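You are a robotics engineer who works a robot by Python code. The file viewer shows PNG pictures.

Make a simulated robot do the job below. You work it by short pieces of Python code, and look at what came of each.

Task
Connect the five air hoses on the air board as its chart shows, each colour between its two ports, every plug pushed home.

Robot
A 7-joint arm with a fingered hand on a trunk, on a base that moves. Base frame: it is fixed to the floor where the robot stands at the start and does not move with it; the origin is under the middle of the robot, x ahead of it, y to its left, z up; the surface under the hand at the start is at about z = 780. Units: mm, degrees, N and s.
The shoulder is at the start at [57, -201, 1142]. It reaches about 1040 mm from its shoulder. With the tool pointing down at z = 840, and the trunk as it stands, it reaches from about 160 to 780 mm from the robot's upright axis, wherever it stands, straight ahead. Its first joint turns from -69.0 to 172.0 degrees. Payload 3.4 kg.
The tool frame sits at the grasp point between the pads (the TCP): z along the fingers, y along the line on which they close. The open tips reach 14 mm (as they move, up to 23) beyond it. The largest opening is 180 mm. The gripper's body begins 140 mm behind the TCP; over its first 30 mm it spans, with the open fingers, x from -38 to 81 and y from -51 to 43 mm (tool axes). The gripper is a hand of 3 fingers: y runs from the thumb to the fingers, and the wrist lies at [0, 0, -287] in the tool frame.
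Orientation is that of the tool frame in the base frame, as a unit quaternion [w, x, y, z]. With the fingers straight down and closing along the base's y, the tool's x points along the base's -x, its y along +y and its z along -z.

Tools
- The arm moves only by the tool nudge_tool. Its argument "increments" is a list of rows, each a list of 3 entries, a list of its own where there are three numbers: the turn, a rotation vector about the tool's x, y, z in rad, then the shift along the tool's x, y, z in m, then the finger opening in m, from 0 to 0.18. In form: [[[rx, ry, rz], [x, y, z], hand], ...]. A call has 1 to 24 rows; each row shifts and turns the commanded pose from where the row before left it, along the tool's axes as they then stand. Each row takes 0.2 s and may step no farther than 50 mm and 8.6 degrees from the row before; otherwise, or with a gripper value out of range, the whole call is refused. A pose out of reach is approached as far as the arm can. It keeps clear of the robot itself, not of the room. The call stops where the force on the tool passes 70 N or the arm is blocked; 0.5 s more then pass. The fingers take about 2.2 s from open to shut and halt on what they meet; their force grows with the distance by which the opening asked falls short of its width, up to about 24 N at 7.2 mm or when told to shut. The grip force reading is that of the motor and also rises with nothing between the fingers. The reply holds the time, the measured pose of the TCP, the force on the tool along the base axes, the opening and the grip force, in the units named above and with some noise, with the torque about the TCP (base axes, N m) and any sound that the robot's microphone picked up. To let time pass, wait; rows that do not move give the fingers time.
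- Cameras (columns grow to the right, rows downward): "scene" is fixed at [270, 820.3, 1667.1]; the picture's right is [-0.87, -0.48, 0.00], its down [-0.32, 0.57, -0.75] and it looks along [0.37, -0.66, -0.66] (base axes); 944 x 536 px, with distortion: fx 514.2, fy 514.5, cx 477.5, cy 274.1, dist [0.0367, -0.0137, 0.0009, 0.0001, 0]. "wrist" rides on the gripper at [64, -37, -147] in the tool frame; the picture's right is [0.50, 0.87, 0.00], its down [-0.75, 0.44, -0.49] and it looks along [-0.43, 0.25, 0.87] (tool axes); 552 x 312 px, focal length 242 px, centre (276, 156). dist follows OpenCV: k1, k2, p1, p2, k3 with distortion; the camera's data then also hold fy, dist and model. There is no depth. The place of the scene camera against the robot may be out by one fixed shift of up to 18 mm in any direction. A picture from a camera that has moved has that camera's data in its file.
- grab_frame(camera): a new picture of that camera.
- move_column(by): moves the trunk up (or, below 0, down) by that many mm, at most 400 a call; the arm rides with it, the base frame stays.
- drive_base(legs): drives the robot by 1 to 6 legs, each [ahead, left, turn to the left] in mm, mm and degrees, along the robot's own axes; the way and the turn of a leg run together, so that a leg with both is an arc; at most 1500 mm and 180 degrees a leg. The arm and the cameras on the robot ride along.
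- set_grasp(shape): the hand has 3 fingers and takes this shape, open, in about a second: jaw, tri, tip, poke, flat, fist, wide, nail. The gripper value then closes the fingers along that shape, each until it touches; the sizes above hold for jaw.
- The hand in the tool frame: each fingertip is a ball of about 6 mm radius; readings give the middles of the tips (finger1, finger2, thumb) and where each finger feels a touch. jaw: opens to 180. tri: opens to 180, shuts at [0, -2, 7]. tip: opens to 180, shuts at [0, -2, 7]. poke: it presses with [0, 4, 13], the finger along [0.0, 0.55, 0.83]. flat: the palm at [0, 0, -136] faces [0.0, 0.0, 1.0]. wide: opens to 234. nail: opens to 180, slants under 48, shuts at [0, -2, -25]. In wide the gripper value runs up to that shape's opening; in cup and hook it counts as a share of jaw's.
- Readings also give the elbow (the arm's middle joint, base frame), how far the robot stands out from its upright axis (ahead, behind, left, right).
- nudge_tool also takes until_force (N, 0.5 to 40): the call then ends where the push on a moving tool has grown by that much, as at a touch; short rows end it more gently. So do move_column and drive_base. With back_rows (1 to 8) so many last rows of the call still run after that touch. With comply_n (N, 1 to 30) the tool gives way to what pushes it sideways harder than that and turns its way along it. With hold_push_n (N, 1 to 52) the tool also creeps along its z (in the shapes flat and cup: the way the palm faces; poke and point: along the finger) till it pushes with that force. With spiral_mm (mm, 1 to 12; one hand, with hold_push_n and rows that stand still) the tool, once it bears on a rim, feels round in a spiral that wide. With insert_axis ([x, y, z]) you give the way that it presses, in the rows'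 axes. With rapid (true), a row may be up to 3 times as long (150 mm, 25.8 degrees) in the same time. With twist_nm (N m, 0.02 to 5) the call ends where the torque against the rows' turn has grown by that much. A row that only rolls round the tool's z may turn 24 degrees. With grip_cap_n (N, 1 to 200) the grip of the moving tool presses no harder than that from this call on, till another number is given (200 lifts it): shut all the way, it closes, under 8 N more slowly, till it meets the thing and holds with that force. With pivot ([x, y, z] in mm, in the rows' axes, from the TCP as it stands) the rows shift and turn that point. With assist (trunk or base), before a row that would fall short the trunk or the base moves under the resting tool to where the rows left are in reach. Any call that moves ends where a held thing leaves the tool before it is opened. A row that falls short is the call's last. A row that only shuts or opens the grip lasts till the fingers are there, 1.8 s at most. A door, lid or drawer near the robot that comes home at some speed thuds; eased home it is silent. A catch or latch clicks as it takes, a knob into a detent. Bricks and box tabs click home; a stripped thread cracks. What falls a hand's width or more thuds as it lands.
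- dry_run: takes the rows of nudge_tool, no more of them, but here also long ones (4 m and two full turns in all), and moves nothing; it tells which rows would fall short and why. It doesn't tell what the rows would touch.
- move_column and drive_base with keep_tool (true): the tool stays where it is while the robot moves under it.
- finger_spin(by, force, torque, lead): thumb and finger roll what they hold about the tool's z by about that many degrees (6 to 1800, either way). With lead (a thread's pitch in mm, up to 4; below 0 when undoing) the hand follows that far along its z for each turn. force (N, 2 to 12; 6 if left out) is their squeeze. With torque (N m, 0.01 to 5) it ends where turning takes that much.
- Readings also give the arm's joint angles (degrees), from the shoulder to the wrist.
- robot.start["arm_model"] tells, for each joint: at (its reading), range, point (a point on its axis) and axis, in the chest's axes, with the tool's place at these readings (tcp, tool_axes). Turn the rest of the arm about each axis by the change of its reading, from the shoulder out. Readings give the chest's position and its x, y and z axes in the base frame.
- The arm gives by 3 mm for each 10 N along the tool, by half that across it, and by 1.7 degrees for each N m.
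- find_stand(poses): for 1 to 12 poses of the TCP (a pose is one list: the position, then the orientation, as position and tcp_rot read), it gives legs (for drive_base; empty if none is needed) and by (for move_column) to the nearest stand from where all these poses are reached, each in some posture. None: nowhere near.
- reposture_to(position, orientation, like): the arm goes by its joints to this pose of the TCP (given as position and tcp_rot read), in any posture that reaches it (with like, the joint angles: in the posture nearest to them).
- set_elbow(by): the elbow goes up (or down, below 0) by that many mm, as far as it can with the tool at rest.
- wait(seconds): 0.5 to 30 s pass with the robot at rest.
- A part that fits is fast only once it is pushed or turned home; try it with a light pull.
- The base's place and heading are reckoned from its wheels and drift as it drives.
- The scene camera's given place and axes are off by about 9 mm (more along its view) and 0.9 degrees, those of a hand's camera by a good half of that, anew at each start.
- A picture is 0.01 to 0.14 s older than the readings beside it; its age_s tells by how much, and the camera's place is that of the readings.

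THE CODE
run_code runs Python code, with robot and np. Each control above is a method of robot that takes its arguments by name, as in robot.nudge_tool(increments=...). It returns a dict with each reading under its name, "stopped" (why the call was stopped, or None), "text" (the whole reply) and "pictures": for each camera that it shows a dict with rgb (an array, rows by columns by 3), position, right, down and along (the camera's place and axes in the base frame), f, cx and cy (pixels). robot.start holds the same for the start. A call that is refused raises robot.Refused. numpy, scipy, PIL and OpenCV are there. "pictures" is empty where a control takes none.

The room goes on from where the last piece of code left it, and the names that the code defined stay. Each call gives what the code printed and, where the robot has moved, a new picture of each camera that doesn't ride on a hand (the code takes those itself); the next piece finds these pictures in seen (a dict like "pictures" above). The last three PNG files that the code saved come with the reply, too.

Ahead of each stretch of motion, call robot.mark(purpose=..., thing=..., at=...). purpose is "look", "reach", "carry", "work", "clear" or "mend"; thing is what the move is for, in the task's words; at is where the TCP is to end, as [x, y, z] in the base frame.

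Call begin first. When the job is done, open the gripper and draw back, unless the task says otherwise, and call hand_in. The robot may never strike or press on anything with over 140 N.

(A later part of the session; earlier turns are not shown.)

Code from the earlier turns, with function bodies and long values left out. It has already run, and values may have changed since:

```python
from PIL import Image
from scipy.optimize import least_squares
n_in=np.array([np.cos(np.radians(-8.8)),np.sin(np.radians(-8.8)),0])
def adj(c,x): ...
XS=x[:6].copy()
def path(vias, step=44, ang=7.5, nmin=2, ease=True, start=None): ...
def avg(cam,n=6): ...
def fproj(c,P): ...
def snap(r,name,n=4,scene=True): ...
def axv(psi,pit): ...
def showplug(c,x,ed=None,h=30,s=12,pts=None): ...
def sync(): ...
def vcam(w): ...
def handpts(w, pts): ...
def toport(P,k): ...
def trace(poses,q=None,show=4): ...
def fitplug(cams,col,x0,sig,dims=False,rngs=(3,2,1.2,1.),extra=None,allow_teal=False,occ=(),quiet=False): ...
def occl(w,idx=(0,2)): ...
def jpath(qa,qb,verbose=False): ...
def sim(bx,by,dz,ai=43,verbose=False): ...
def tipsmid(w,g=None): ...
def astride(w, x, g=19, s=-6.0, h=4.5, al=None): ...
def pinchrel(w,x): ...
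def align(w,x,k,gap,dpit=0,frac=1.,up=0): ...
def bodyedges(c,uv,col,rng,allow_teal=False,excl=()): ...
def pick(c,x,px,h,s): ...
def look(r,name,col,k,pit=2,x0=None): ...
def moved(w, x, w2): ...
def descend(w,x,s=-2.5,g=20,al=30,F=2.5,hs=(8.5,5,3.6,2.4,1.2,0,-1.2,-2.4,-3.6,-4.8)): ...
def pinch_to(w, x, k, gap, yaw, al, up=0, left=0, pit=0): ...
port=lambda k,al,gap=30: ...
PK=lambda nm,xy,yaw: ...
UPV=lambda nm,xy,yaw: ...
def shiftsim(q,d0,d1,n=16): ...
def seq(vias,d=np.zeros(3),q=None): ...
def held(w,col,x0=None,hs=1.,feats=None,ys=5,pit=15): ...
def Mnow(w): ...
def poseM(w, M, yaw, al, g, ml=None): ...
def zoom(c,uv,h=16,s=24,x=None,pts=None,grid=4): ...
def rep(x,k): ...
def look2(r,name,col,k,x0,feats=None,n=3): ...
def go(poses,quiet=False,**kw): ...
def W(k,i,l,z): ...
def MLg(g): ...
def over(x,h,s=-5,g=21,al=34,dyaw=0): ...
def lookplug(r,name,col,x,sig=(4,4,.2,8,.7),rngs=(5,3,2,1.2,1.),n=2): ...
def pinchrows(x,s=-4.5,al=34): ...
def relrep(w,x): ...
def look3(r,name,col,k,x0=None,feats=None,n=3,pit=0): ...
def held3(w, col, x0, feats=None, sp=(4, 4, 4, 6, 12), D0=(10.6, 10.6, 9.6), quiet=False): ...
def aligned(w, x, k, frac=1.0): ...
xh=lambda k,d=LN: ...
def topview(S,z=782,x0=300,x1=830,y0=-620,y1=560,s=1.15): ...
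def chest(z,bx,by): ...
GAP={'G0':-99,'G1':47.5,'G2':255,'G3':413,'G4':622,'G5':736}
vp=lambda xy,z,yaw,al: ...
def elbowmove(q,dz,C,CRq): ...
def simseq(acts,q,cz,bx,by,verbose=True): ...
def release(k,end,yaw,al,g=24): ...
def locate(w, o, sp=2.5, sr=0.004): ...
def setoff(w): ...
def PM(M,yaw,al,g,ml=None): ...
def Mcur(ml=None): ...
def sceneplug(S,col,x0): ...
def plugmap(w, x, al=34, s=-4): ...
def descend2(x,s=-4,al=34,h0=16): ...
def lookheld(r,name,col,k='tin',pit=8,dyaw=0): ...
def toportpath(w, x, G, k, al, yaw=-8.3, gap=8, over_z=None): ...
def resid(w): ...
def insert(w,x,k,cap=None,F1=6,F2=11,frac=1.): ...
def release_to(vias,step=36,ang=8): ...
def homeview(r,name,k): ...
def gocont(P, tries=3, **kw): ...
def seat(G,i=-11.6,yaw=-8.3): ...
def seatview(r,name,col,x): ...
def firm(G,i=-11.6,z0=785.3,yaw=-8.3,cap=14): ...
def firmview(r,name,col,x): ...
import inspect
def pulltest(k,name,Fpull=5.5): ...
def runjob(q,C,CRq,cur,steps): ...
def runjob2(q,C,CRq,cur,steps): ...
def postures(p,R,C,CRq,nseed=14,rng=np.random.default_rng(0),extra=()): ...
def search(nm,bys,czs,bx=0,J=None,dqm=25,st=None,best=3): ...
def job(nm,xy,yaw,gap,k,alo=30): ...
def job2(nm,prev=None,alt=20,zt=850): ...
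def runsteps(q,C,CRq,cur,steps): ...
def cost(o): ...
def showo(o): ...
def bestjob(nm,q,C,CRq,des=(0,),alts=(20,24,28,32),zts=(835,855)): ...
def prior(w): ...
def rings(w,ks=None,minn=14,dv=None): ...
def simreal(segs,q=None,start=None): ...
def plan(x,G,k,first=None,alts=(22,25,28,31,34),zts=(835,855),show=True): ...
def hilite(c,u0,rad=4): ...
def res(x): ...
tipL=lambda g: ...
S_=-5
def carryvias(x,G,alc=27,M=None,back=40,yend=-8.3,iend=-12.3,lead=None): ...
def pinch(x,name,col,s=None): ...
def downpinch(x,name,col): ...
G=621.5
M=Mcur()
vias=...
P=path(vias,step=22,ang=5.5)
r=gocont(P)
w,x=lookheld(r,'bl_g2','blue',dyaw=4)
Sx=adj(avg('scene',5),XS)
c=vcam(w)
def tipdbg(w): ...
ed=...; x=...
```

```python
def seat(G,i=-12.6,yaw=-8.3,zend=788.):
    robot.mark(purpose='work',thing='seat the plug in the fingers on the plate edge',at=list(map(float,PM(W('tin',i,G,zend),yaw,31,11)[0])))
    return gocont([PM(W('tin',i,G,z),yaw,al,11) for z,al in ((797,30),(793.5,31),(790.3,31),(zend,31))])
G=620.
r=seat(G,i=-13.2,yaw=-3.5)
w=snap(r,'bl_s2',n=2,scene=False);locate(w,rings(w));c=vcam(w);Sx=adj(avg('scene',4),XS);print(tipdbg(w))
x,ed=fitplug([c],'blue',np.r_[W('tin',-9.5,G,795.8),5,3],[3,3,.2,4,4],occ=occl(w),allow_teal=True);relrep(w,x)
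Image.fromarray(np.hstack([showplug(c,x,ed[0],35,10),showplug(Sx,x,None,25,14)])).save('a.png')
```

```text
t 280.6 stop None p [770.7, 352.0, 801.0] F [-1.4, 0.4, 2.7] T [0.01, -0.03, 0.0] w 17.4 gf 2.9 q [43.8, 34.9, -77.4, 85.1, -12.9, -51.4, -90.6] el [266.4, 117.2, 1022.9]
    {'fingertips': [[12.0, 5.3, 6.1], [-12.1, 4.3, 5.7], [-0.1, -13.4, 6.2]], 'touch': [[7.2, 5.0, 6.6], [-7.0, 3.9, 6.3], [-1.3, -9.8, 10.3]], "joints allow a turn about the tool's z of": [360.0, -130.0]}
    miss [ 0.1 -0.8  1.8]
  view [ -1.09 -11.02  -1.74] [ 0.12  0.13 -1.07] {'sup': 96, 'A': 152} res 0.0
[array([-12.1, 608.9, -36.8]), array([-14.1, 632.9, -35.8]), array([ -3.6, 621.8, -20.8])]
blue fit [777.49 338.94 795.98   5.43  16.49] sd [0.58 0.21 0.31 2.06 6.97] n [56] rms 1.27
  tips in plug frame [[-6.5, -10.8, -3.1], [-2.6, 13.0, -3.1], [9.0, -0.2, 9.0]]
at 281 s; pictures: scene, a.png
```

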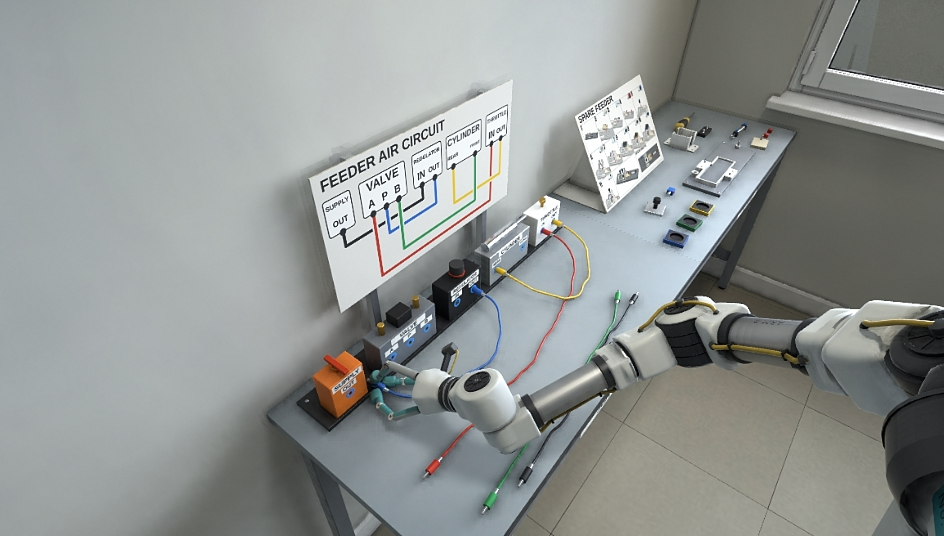

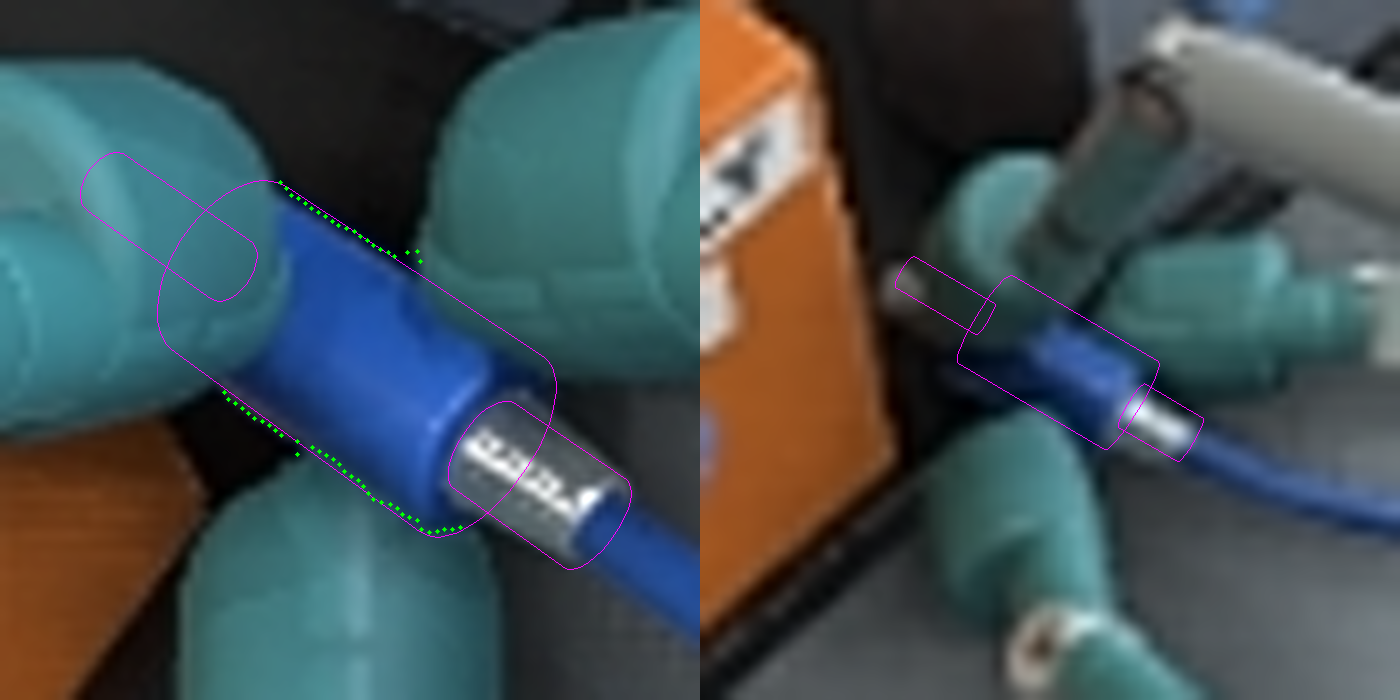

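```python
def firm(G,i=-12.6,z0=786.6,yaw=-8.3,cap=14):
    r=gocont([PM(W('tin',i,G,z0+.5),yaw,31,11),PM(W('tin',i,G,z0),yaw,31,11)])
    if r['stopped']: return r
    return gocont([PM(W('tin',i,G,z0+.3),yaw,31,6),PM(W('tin',i,G,z0+1.5),yaw,31,0),PM(W('tin',i,G,790),yaw,30,0),PM(W('tin',i-.3,G,793),yaw,27,0)],grip_cap_n=cap)
r=firm(G,i=-13.2,yaw=-3.5)
w,x=firmview(r,'bl_f2','blue',x)
Sx=adj(avg('scene',4),XS);Image.fromarray(showplug(Sx,x,None,25,14)).save('b.png')
```

```text
t 281.5 stop None p [770.7, 350.0, 799.4] F [0.3, -0.1, 3.5] T [-0.02, -0.01, 0.02] w 17.5 gf 2.5 q [43.8, 34.8, -77.4, 84.6, -13.0, -51.1, -90.4] el [266.4, 117.2, 1022.9]
    {'fingertips': [[11.4, 5.4, 7.8], [-12.1, 4.3, 5.7], [-0.6, -13.6, 7.1]], 'touch': [[6.3, 3.2, 5.4], [-6.9, 4.4, 5.5], [-0.9, -11.4, 10.2]], "joints allow a turn about the tool's z of": [360.0, -130.0]}
    miss [ 0.1 -2.8  1.6]
t 283.3 stop None p [769.5, 350.4, 803.4] F [-0.8, -0.7, -0.1] T [0.0, 0.0, 0.03] w 18.7 gf 14.1 q [41.8, 34.8, -76.6, 83.9, -20.1, -50.3, -86.3] el [258.1, 118.5, 1014.6]
    {'fingertips': [[10.1, 3.0, 5.1], [-9.9, 4.7, 6.3], [0.3, -11.8, 4.3]], 'touch': [[6.4, 2.2, 4.0], [-7.1, 3.8, 4.5], [0.5, -9.2, 6.8]], "joints allow a turn about the tool's z of": [360.0, -130.0]}
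    miss [-0.3 -2.4 -0.5]
  view [ -1.35 -12.49  -1.23] [ 0.13  0.12 -1.11] {'sup': 94, 'A': 150} res 0.0
blue fit [777.31 339.1  799.94   2.14   8.66] sd [0.89 0.28 0.52 2.64 6.48] n [45] rms 0.74
  tips in plug frame [[-5.3, -10.3, -3.1], [-3.4, 9.6, -5.5], [3.6, -1.1, 9.2]]
   [ -9.7  620.74 -28.05]
at 283 s; pictures: scene, a.png, b.png
```

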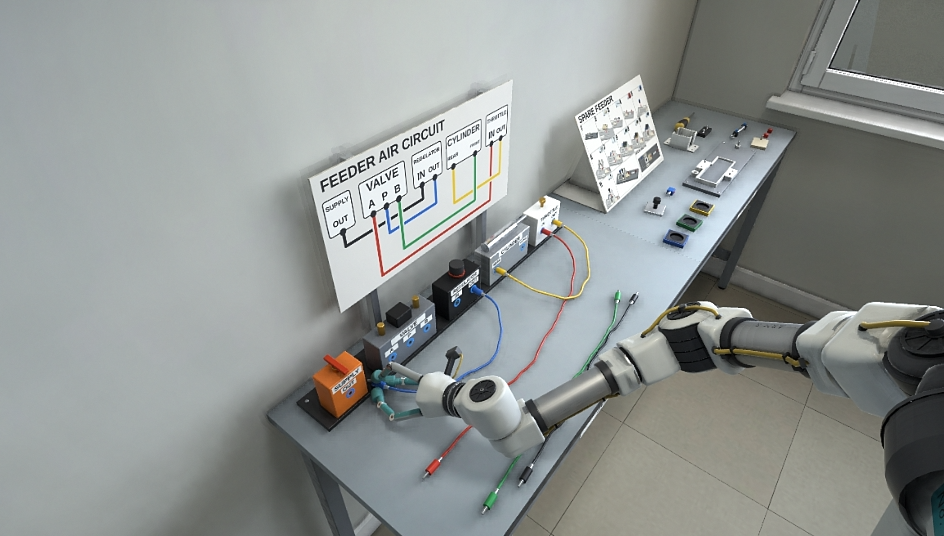

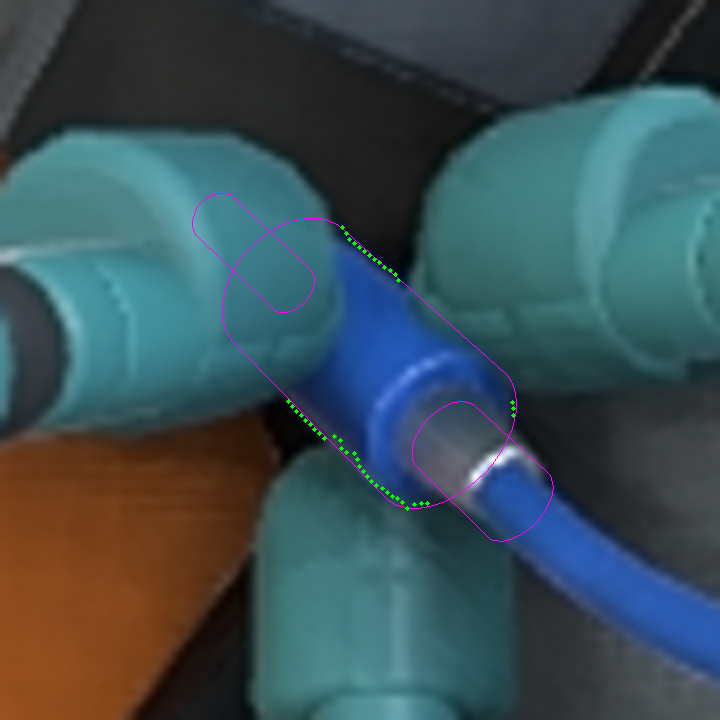

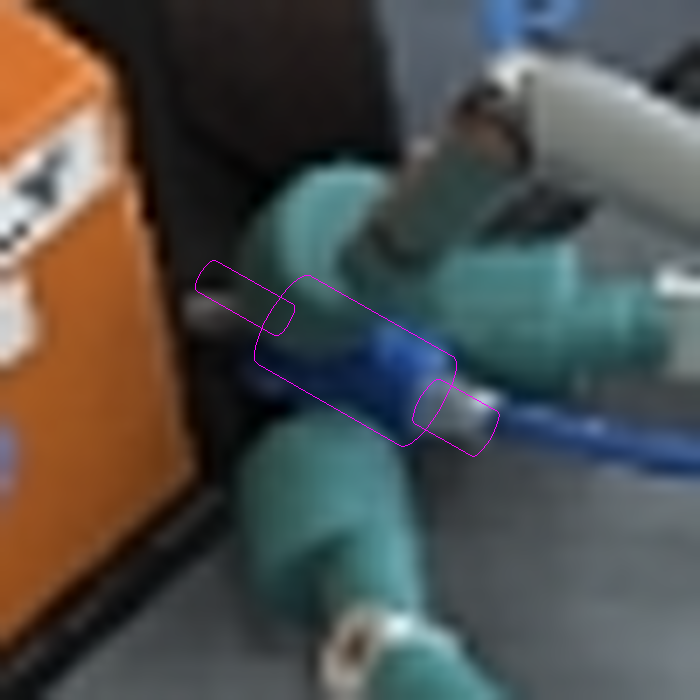

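```python
def unzoom(c,x,px,h=25,s=14):
    u=fproj(c,x[:3])[0].round();return u-h+(np.array(px,float)+.5)/s-.5
c=vcam(w);hl=hilite(c,fproj(c,x[:3]-axv(x[3],x[4])*19)[0])
fe=[(Sx,26.3,unzoom(Sx,x,[186,306]),.5),(Sx,-22.5,unzoom(Sx,x,[500,412]),.5),(c,-20.25,hl+[.37,-.43],.7)]
x,ed=held3(w,'blue',np.r_[x[:3],3,0],feats=fe)
Image.fromarray(np.hstack([showplug(c,x,ed[0],35,10),showplug(Sx,x,None,25,14)])).save('a.png')
zz=w['R'][:,2];print('hand yaw',np.degrees(np.arctan2(zz[1],zz[0])),'al',np.degrees(np.arcsin(-zz[2])))
```

```text
blue fit [776.05 338.87 800.11   5.97   0.31] sd [0.59 0.26 0.48 0.72 1.74] n [41] rms 0.95
  tips in plug frame [[-4.2, -9.9, -4.0], [-0.7, 9.8, -6.1], [3.4, -1.2, 9.5]]
hand yaw -2.3869728987349825 al 26.929091049178385
at 283 s; pictures: a.png
```

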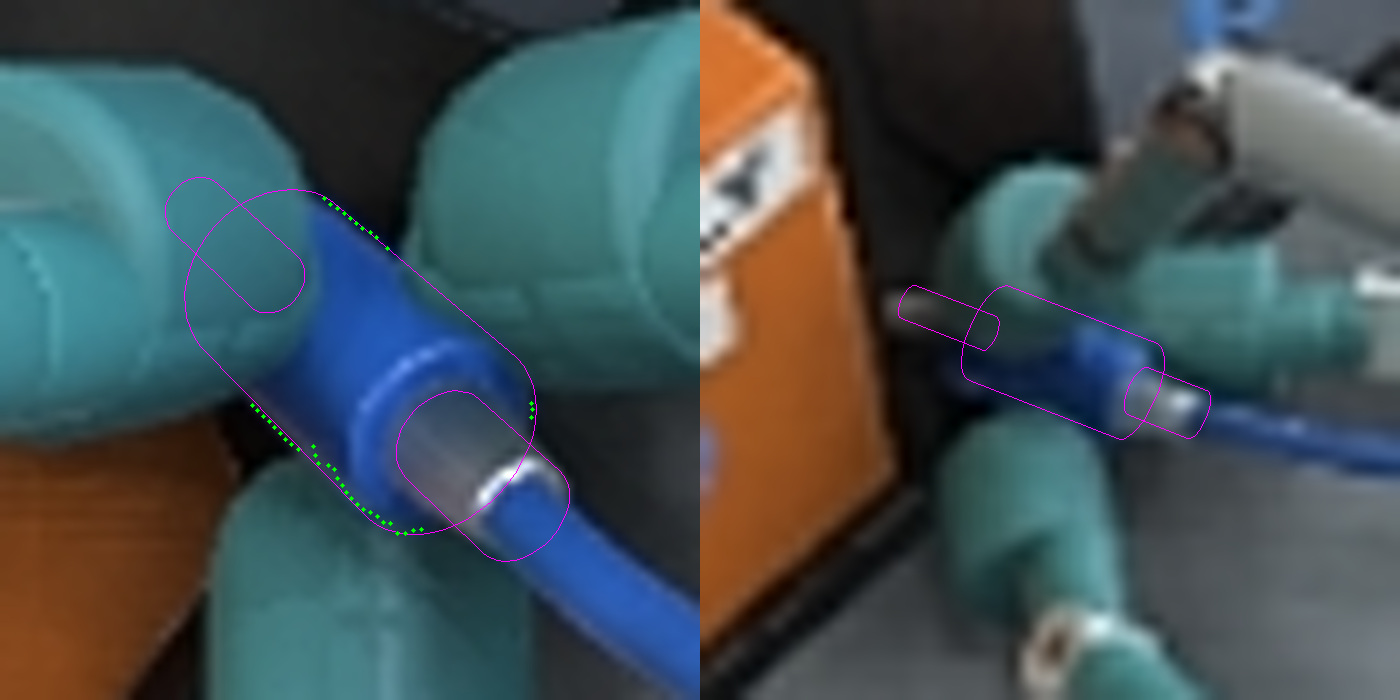

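```python
k='P'
P=path(toportpath(w,x,G,k,26,-16.5),step=20,ang=5);showo(simreal([('port',P)]))
robot.mark(purpose='carry',thing='the blue plug to port P',at=list(map(float,P[-1][0])))
r=gocont(P)
w,x=look3(r,'bl_t','blue',k,x0=np.r_[W(k,-34,0,828),-7.5,0],n=4)
```

```text
port     37   42  -72   93  -19  -62  -83 |  227   76 1026 sv 0.35 e 0 z 1008..1026 dq 6
t 285.6 stop None p [734.1, 254.6, 829.0] F [-0.5, -0.2, -0.4] T [0.0, 0.03, 0.03] w 18.6 gf 13.8 q [37.6, 41.5, -71.8, 92.9, -19.6, -63.1, -83.6] el [230.0, 76.3, 1022.3]
    {'fingertips': [[9.0, 3.1, 4.2], [-11.2, 4.0, 6.4], [0.3, -11.8, 4.3]], 'touch': [[5.7, 2.0, 3.7], [-7.9, 1.4, 5.4], [-0.6, -9.0, 6.3]], "joints allow a turn about the tool's z of": [350.0, -130.0]}
    miss [ 0.3 -0.6 -2.7]
  view [-1.33 -9.18 -0.53] [ 0.09  0.1  -1.05] {'sup': 74, 'A': 89, 'P': 34, 'B': 114} res 0.2
blue fit [740.04 242.08 825.66 -10.32  -1.66] sd [1.09 0.2  0.72 1.24 2.75] n [40] rms 0.6
  tips in plug frame [[-4.9, -9.8, -3.5], [-1.1, 10.2, -5.2], [2.2, -1.8, 10.0]]
  tip (in,left,up) [-6.24  0.82 -3.09] yaw -2.0 pitch -1.7
at 286 s; pictures: scene, a.png, b.png
```

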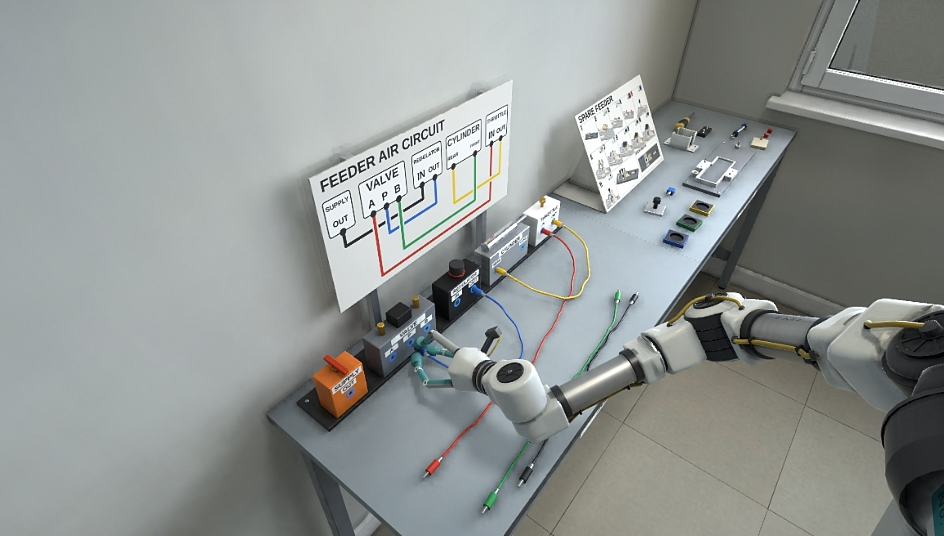

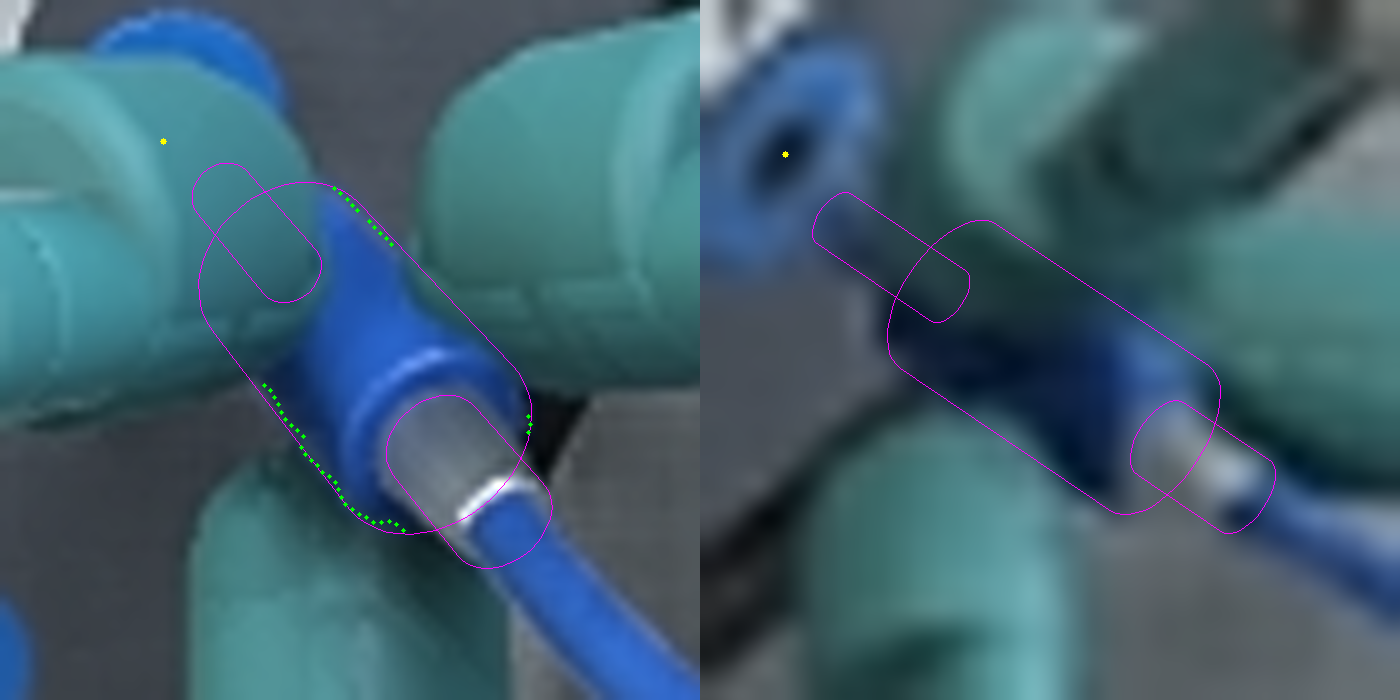

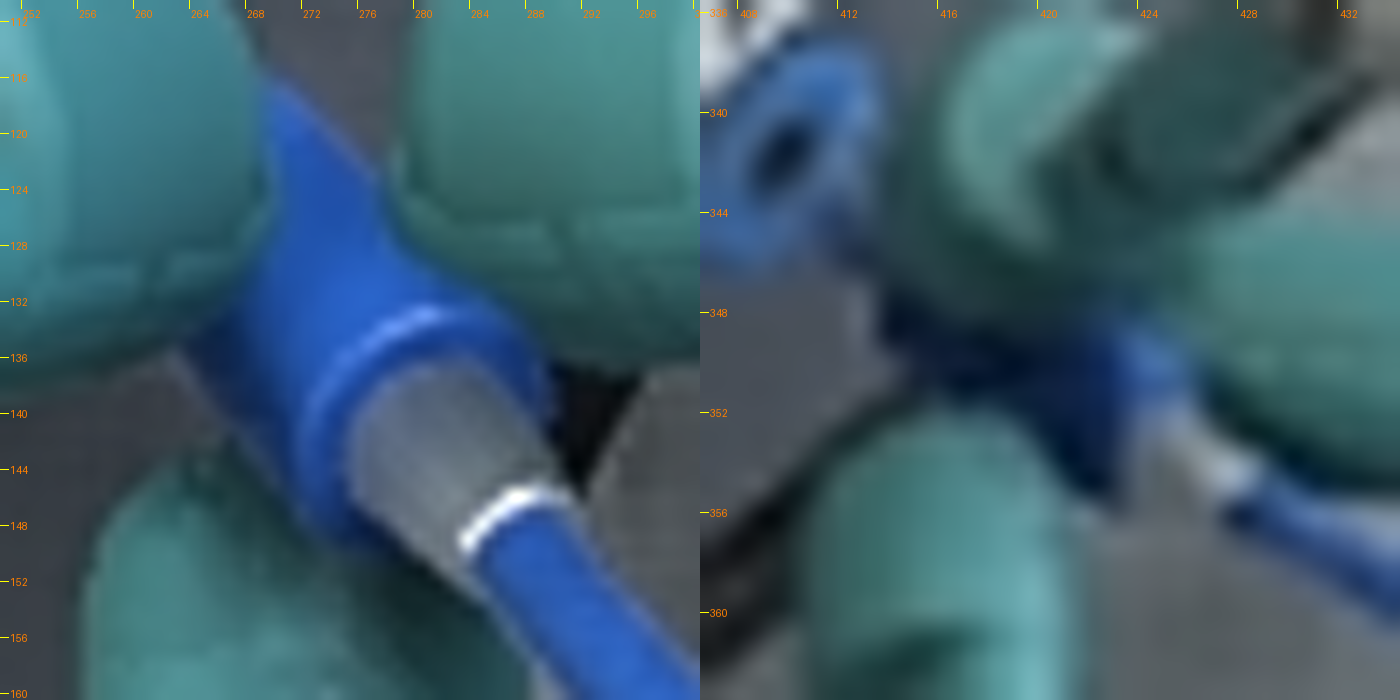

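```python
def insert(w,x,k,cap=None,F1=6,F2=15,frac=1.,dl=0,du=0):
    f,t0=aligned(w,x,k,frac);kw={} if cap is None else {'grip_cap_n':cap}
    robot.mark(purpose='work',thing='push the plug home in port '+k,at=list(map(float,f(14)[0])))
    P=[f(min(t0[0]+2.5,-4.5),t0[1]/3+dl,t0[2]/3+du,.7)]+[f(d,dl,du) for d in(-3,-1,1,3,5.5)]
    r=go(P,until_force=F1,**kw)
    if r['stopped'] and 'held thing' not in r['stopped']: return r
    r=go([f(d,dl,du+max(0,d-14)*.08) for d in (8,11,14,16.5,19,21,23,24.5,26,27.5)],until_force=F2)
    return r
r=insert(w,x,k,cap=17,frac=.8)
w=homeview(r,'bl_i',k)
```

```text
t 287.0 stop stopped in row 5: the held thing left the tool; the commanded pose is now the measured one p [737.8, 251.4, 834.3] F [0.3, 0.7, 0.0] T [0.0, -0.02, 0.02] w 1.4 gf 0.0 q [37.4, 42.4, -71.7, 92.3, -21.7, -60.4, -82.5] el [227.6, 75.9, 1026.4]
    {'fingertips': [[6.3, 2.8, 7.4], [-5.6, 3.2, 7.0], [0.4, -8.7, 7.4]], "joints allow a turn about the tool's z of": [350.0, -130.0], 'stopped in row 5': 'the held thing left the tool; the commanded pose is now the measured one'}
    miss [-7.3 -0.4  0.2]
t 290.0 stop None p [762.6, 248.4, 833.8] F [-11.3, 1.3, 2.1] T [0.01, 0.0, -0.04] w 0.0 gf 17.2 q [39.4, 40.6, -71.5, 87.9, -20.3, -57.8, -83.4] el [237.8, 85.4, 1024.9]
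    {'fingertips': [[4.7, 4.3, 6.9], [-4.1, 4.0, 6.7], [-0.1, -2.8, 4.8]], "joints allow a turn about the tool's z of": [350.0, -130.0]}
    miss [-4.3 -0.2 -1.3]
  view [ -1.74 -11.04  -0.34] [ 0.13  0.09 -1.09] {'sup': 76, 'A': 92, 'B': 123} res 0.0
  fingers at [-4.48 -1.95  3.92]
at 290 s; pictures: scene, a.png
```

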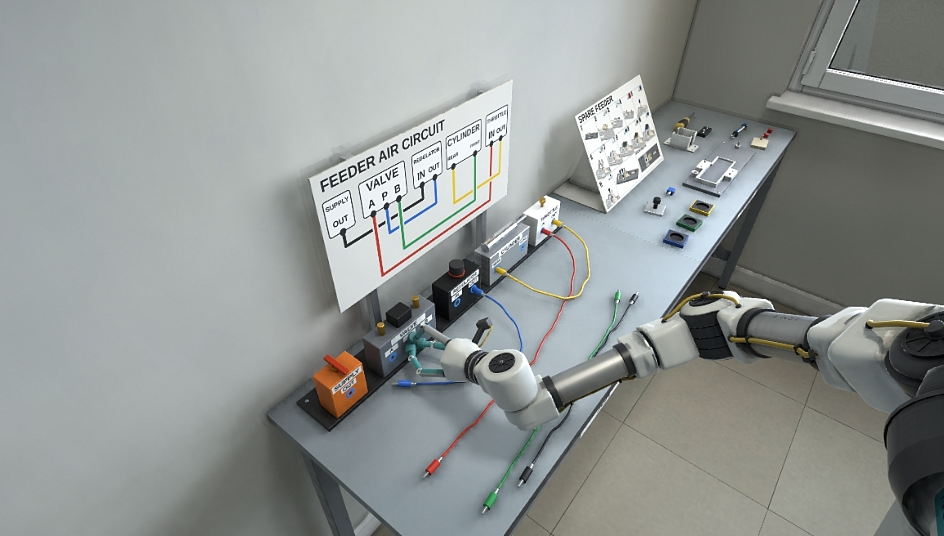

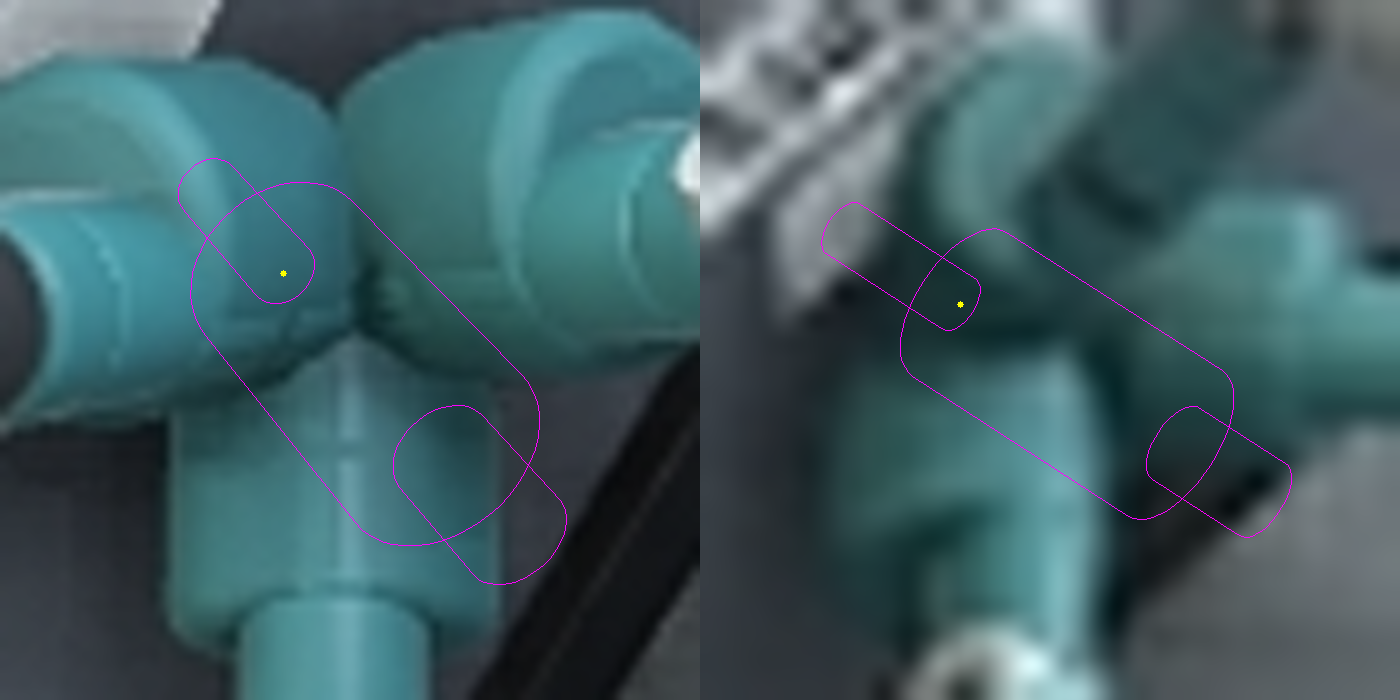

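```python
def lost(r):
    tc=r.get('touch') or [None]*3
    return sum(t is not None for t in tc)<2
def insert(w,x,k,cap=16,F1=6,F2=14,frac=1.,dl=0,du=0):
    # the squeeze is raised only once the nipple is inside the port
    f,t0=aligned(w,x,k,frac)
    robot.mark(purpose='work',thing='push the plug home in port '+k,at=list(map(float,f(14)[0])))
    P=[f(min(t0[0]+2.5,-4.5),t0[1]/3+dl,t0[2]/3+du,.7)]+[f(d,dl,du) for d in(-3,-1,1,3,5.5,8)]
    r=go(P,until_force=F1)
    if lost(r) or r['stopped'] and 'held thing' not in r['stopped']: return r
    r=go([f(d,dl,du+max(0,d-14)*.08) for d in (10,12.5,15,17,19,21,23,24.5,26)],until_force=F2,grip_cap_n=cap)
    return r
Sx=adj(avg('scene',5),XS)
Image.fromarray(topview(Sx,x0=450,x1=830,y0=-100,y1=560,s=1.9)).save('b.png')
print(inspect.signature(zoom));
def backproj(c,uv,z):
    s=least_squares(lambda p:fproj(c,np.r_[p,z])[0]-uv,[700,300]);return s.x
p=backproj(Sx,np.array([405,383.5]),785);print(p)
xs=sceneplug(Sx,'blue',[p[0],p[1],37]);print(toport(xs[:3],'tin'))
```

```text
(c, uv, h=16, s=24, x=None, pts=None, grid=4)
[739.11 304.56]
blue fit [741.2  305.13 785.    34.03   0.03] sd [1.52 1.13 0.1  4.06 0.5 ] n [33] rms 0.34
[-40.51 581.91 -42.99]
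at 290 s; pictures: b.png, c.png
```

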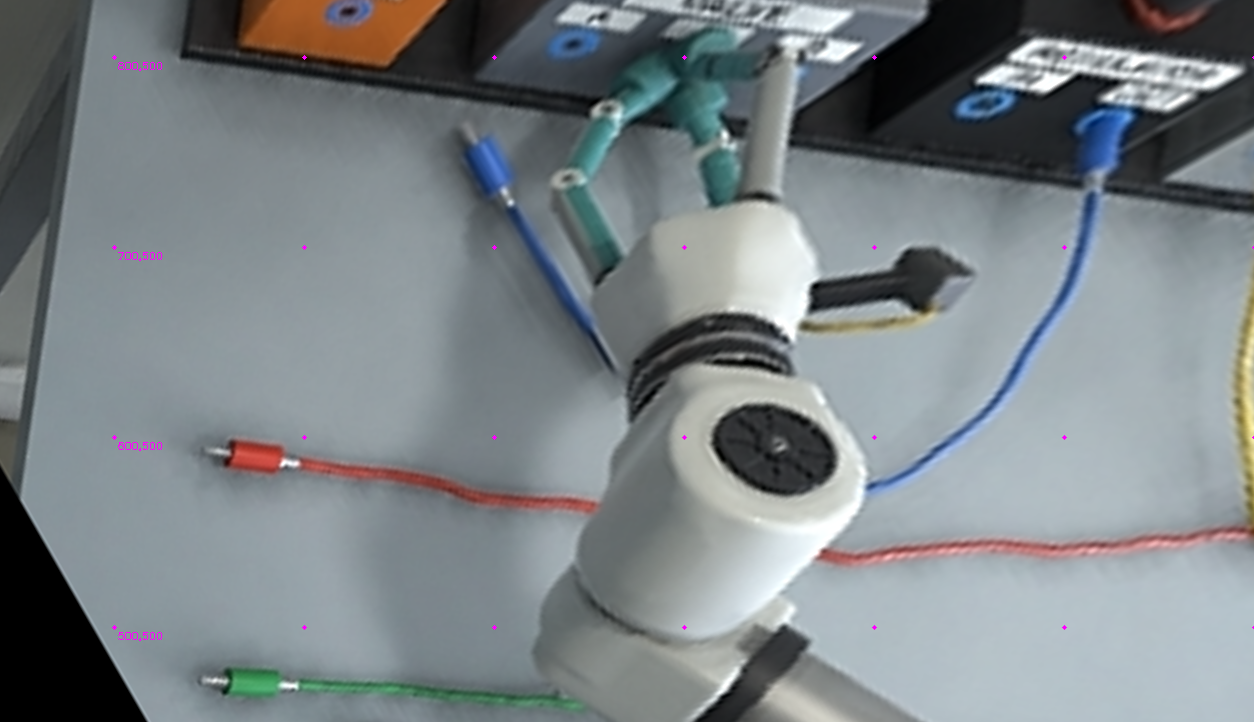

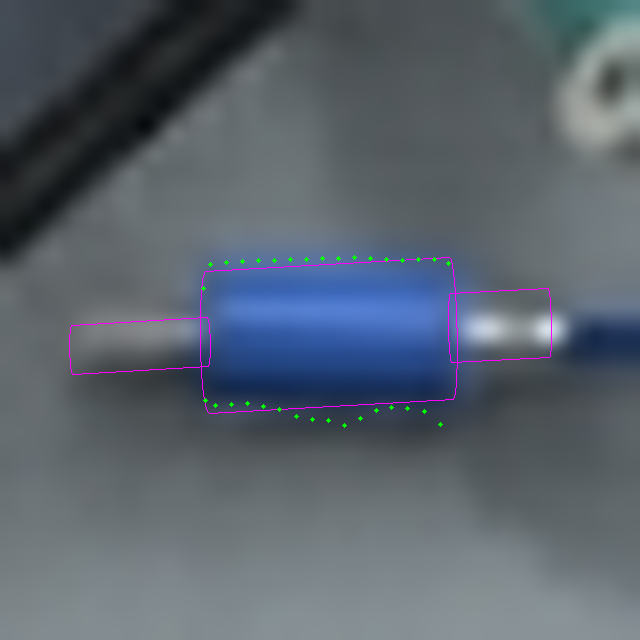

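```python
x=xs.copy();x[3]=32.5;G=GAP['G3'];M=Mcur();L=[]
for alt in (26,29,32,34):
    vias=[PM(M-n_in*16,-15,25,12),PM(W('P',-48,22,826),0,(25+alt)/2,21),PM(np.r_[x[:2]-axv(x[3],0)[:2]*12,816],22,alt,21),over(x,22,S_)]
    P=path(vias,step=22,ang=6.5);P2=path([over(x,-1,S_)],start=P[-1]);P3=path(carryvias(x,G,back=45,lead=0),start=P2[-1],step=24,ang=6)
    o=simreal([('go',P),('pick',P2),('carry',P3)]);L.append((cost(o),alt,o,P))
L.sort(key=lambda a:a[0]);print([(round(b[0]),b[1]) for b in L]);showo(L[0][2]);P=L[0][3];print(len(P))
robot.mark(purpose='mend',thing='pick up the dropped blue plug',at=list(map(float,over(x,-1,S_)[0])))
r=go(P)
w,x=lookplug(r,'bl_h3','blue',x,sig=(6,6,.2,8,.7),rngs=(7,5,3,2,1.2,1))
Image.fromarray(plugmap(w,x)).save('b.png')
```

```text
[(21, 26), (23, 29), (25, 32), (25, 34)]
   go       61   55  -98   85  -13   -3  -91 |  246   14 1138 sv 0.18 e 0 z 1027..1139 dq 13
   pick     55   53  -93   82  -15   -2  -92 |  243   22 1116 sv 0.19 e 0 z 1117..1128 dq 3
   carry    29   51  -59   89  -15  -38  -91 |  172   25 1045 sv 0.19 e 0 z 1046..1104 dq 15
10
t 292.6 stop None p [734.2, 313.4, 824.1] F [-0.2, 0.4, 0.3] T [0.02, -0.04, 0.01] w 22.3 gf 0.0 q [61.5, 54.8, -98.6, 84.2, -15.6, -2.8, -89.3] el [253.5, 16.8, 1136.4]
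    {'fingertips': [[14.7, 7.8, 7.2], [-14.7, 9.6, 7.5], [-0.4, -16.9, 6.6]], "joints allow a turn about the tool's z of": [360.0, -130.0]}
    miss [-0.7 -0.9  1.3]
  view [ -2.2  -11.68  -0.67] [ 0.07  0.11 -1.09] {'sup': 35, 'A': 101, 'P': 145} res 0.3
blue fit [740.08 304.9  785.13  31.92   0.52] sd [0.24 0.24 0.26 0.65 0.93] n [61] rms 0.6
  tips rel [-4.58  0.87 24.59]
at 293 s; pictures: scene, a.png, b.png
```

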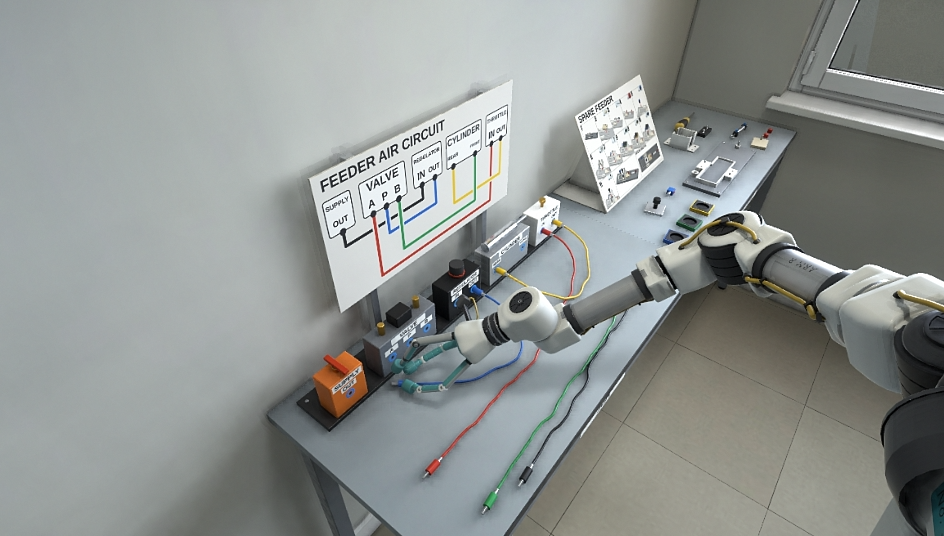

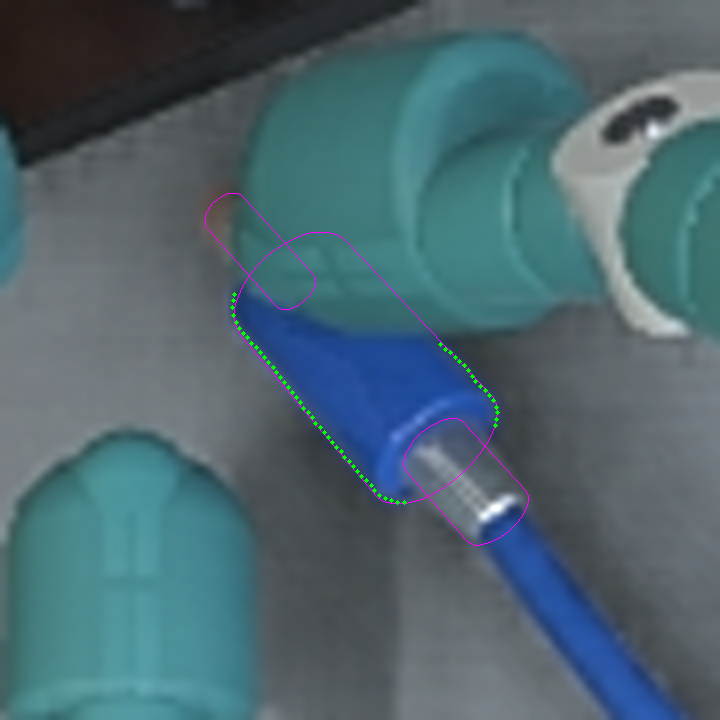

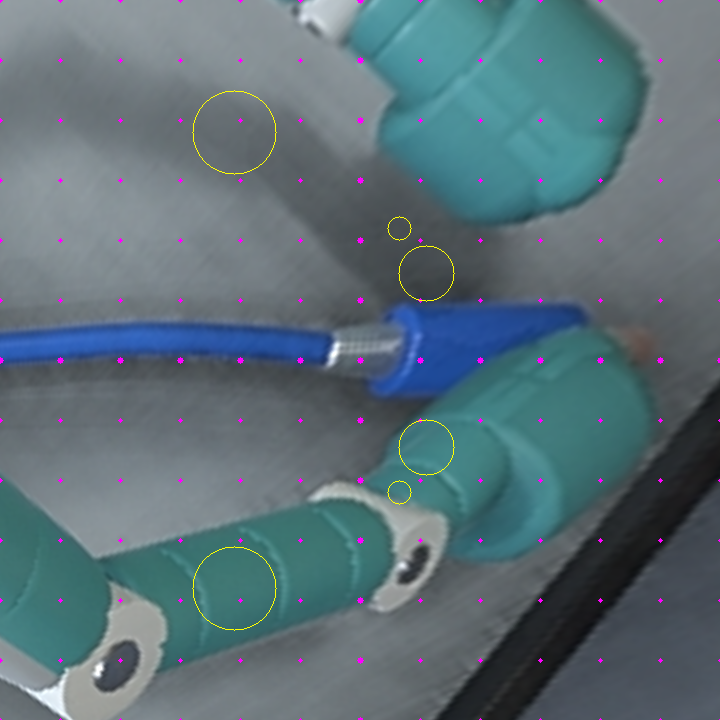

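```python
r,w,x,ok=downpinch(x,'bl3','blue')
```

```text
t 294.0 stop None p [735.5, 313.2, 797.0] F [0.0, -1.1, 1.7] T [0.01, -0.02, 0.0] w 22.0 gf 0.0 q [55.7, 52.7, -93.1, 80.6, -17.2, -1.9, -90.6] el [251.5, 26.6, 1115.5]
    {'fingertips': [[14.7, 7.8, 7.2], [-14.3, 7.9, 7.1], [-0.4, -16.9, 6.6]], 'touch': [[22.5, 16.2, 7.3], [-22.0, 16.0, 6.9], None], "joints allow a turn about the tool's z of": [360.0, -130.0]}
    miss [ 0.5 -0.1 -0.6]
  view [ -1.98 -11.88  -0.8 ] [ 0.07  0.11 -1.07] {'sup': 55, 'A': 118} res 0.0
blue fit [740.2  304.67 785.93  29.88   3.63] sd [0.39 0.67 0.75 1.09 2.09] n [95] rms 1.04
  tips rel [-3.91  0.27 -1.87]
t 294.9 stop None p [732.6, 310.8, 795.6] F [0.9, -0.8, 2.1] T [-0.02, -0.02, -0.01] w 18.6 gf 3.2 q [54.5, 53.0, -92.1, 81.4, -17.6, -3.3, -90.4] el [244.4, 25.4, 1108.9]
    {'fingertips': [[11.6, 5.1, 6.4], [-11.5, 5.6, 5.9], [0.1, -13.4, 6.2]], 'touch': [[13.5, 9.1, 7.5], [-12.8, 9.1, 5.4], None], "joints allow a turn about the tool's z of": [360.0, -130.0]}
    miss [-0.5 -0.9  0.8]
  view [ -3.28 -10.95  -1.8 ] [ 0.07  0.13 -1.05] {'sup': 56, 'A': 119} res 0.0
blue fit [737.84 302.72 786.21  29.33   6.36] sd [0.48 0.87 0.94 1.5  2.74] n [59] rms 0.53
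  tips in plug frame [[-3.9, -10.9, -1.7], [-5.4, 12.1, -1.6], [7.5, 0.8, 12.6]]
at 297 s; pictures: scene, a.png, b.png
```

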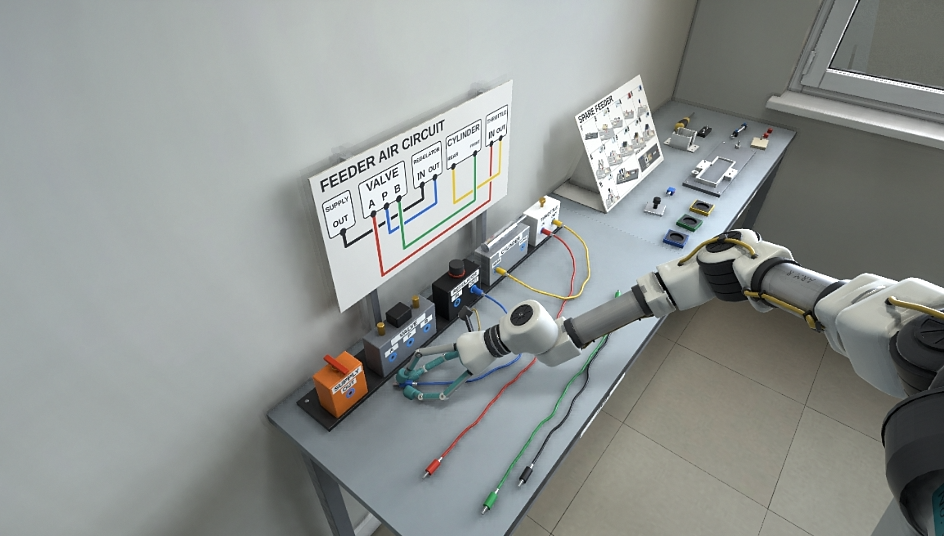

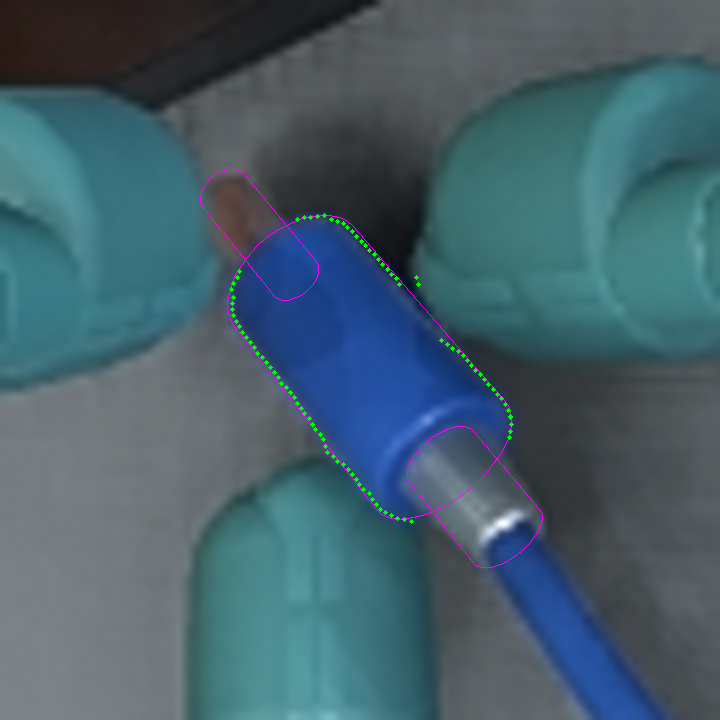

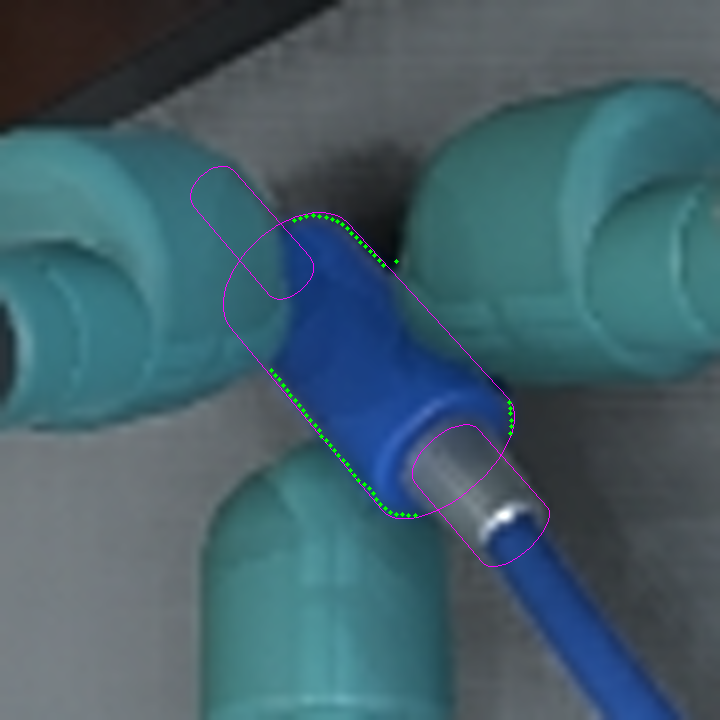

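```python
G=GAP['G3'];M=Mcur();print(toport(M,'tin'))
vias=[PM(np.r_[M[:2],795],x[3],31,11),PM(W('tin',-52,548,802),22,27,11),PM(W('tin',-56,470,802),4,27,11),PM(W('tin',-43,G+4,802),-7.5,27,11),PM(W('tin',-12.6,G,801),-8.3,29,11)]
P=path(vias,step=22,ang=5.5);showo(simreal([('carry',P)]));print(len(P))
robot.mark(purpose='carry',thing='the blue plug to port P',at=list(map(float,P[-1][0])))
r=gocont(P)
w,x=lookheld(r,'bl_g3','blue',dyaw=0)
Sx=adj(avg('scene',4),XS);Image.fromarray(showplug(Sx,x,None,25,14)).save('c.png')
```

```text
[-45.44 578.04 -44.4 ]
   carry    31   52  -62   88  -16  -37  -88 |  181   20 1051 sv 0.18 e 0 z 1051..1096 dq 12
12
t 300.0 stop None p [744.0, 144.6, 811.8] F [-0.4, 0.4, -0.2] T [0.02, -0.02, 0.04] w 18.6 gf 3.0 q [31.9, 52.7, -62.8, 88.0, -16.4, -38.0, -88.6] el [185.7, 23.8, 1053.1]
    {'fingertips': [[11.9, 6.7, 7.5], [-11.9, 6.0, 5.7], [0.1, -13.4, 6.2]], 'touch': [[6.4, 6.5, 6.9], [-6.6, 4.8, 5.9], None], "joints allow a turn about the tool's z of": [360.0, -140.0]}
    miss [ 0.3 -1.1 -0.1]
  view [-5.31 -9.45 -0.15] [-0.05  0.12 -1.14] {'A': 76, 'P': 84, 'B': 95, 'rin': 139} res 0.2
blue fit [742.67 128.74 807.29  -9.83   9.32] sd [1.41 0.51 1.23 1.73 2.97] n [64] rms 1.47
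  pinch at [-0.56  2.98 -6.3 ] yaw off -2.6
  pinch [-12.65 410.56 -26.81] plug [-13.53 407.59 -20.7 ]
at 306 s; pictures: scene, a.png, b.png, c.png
```

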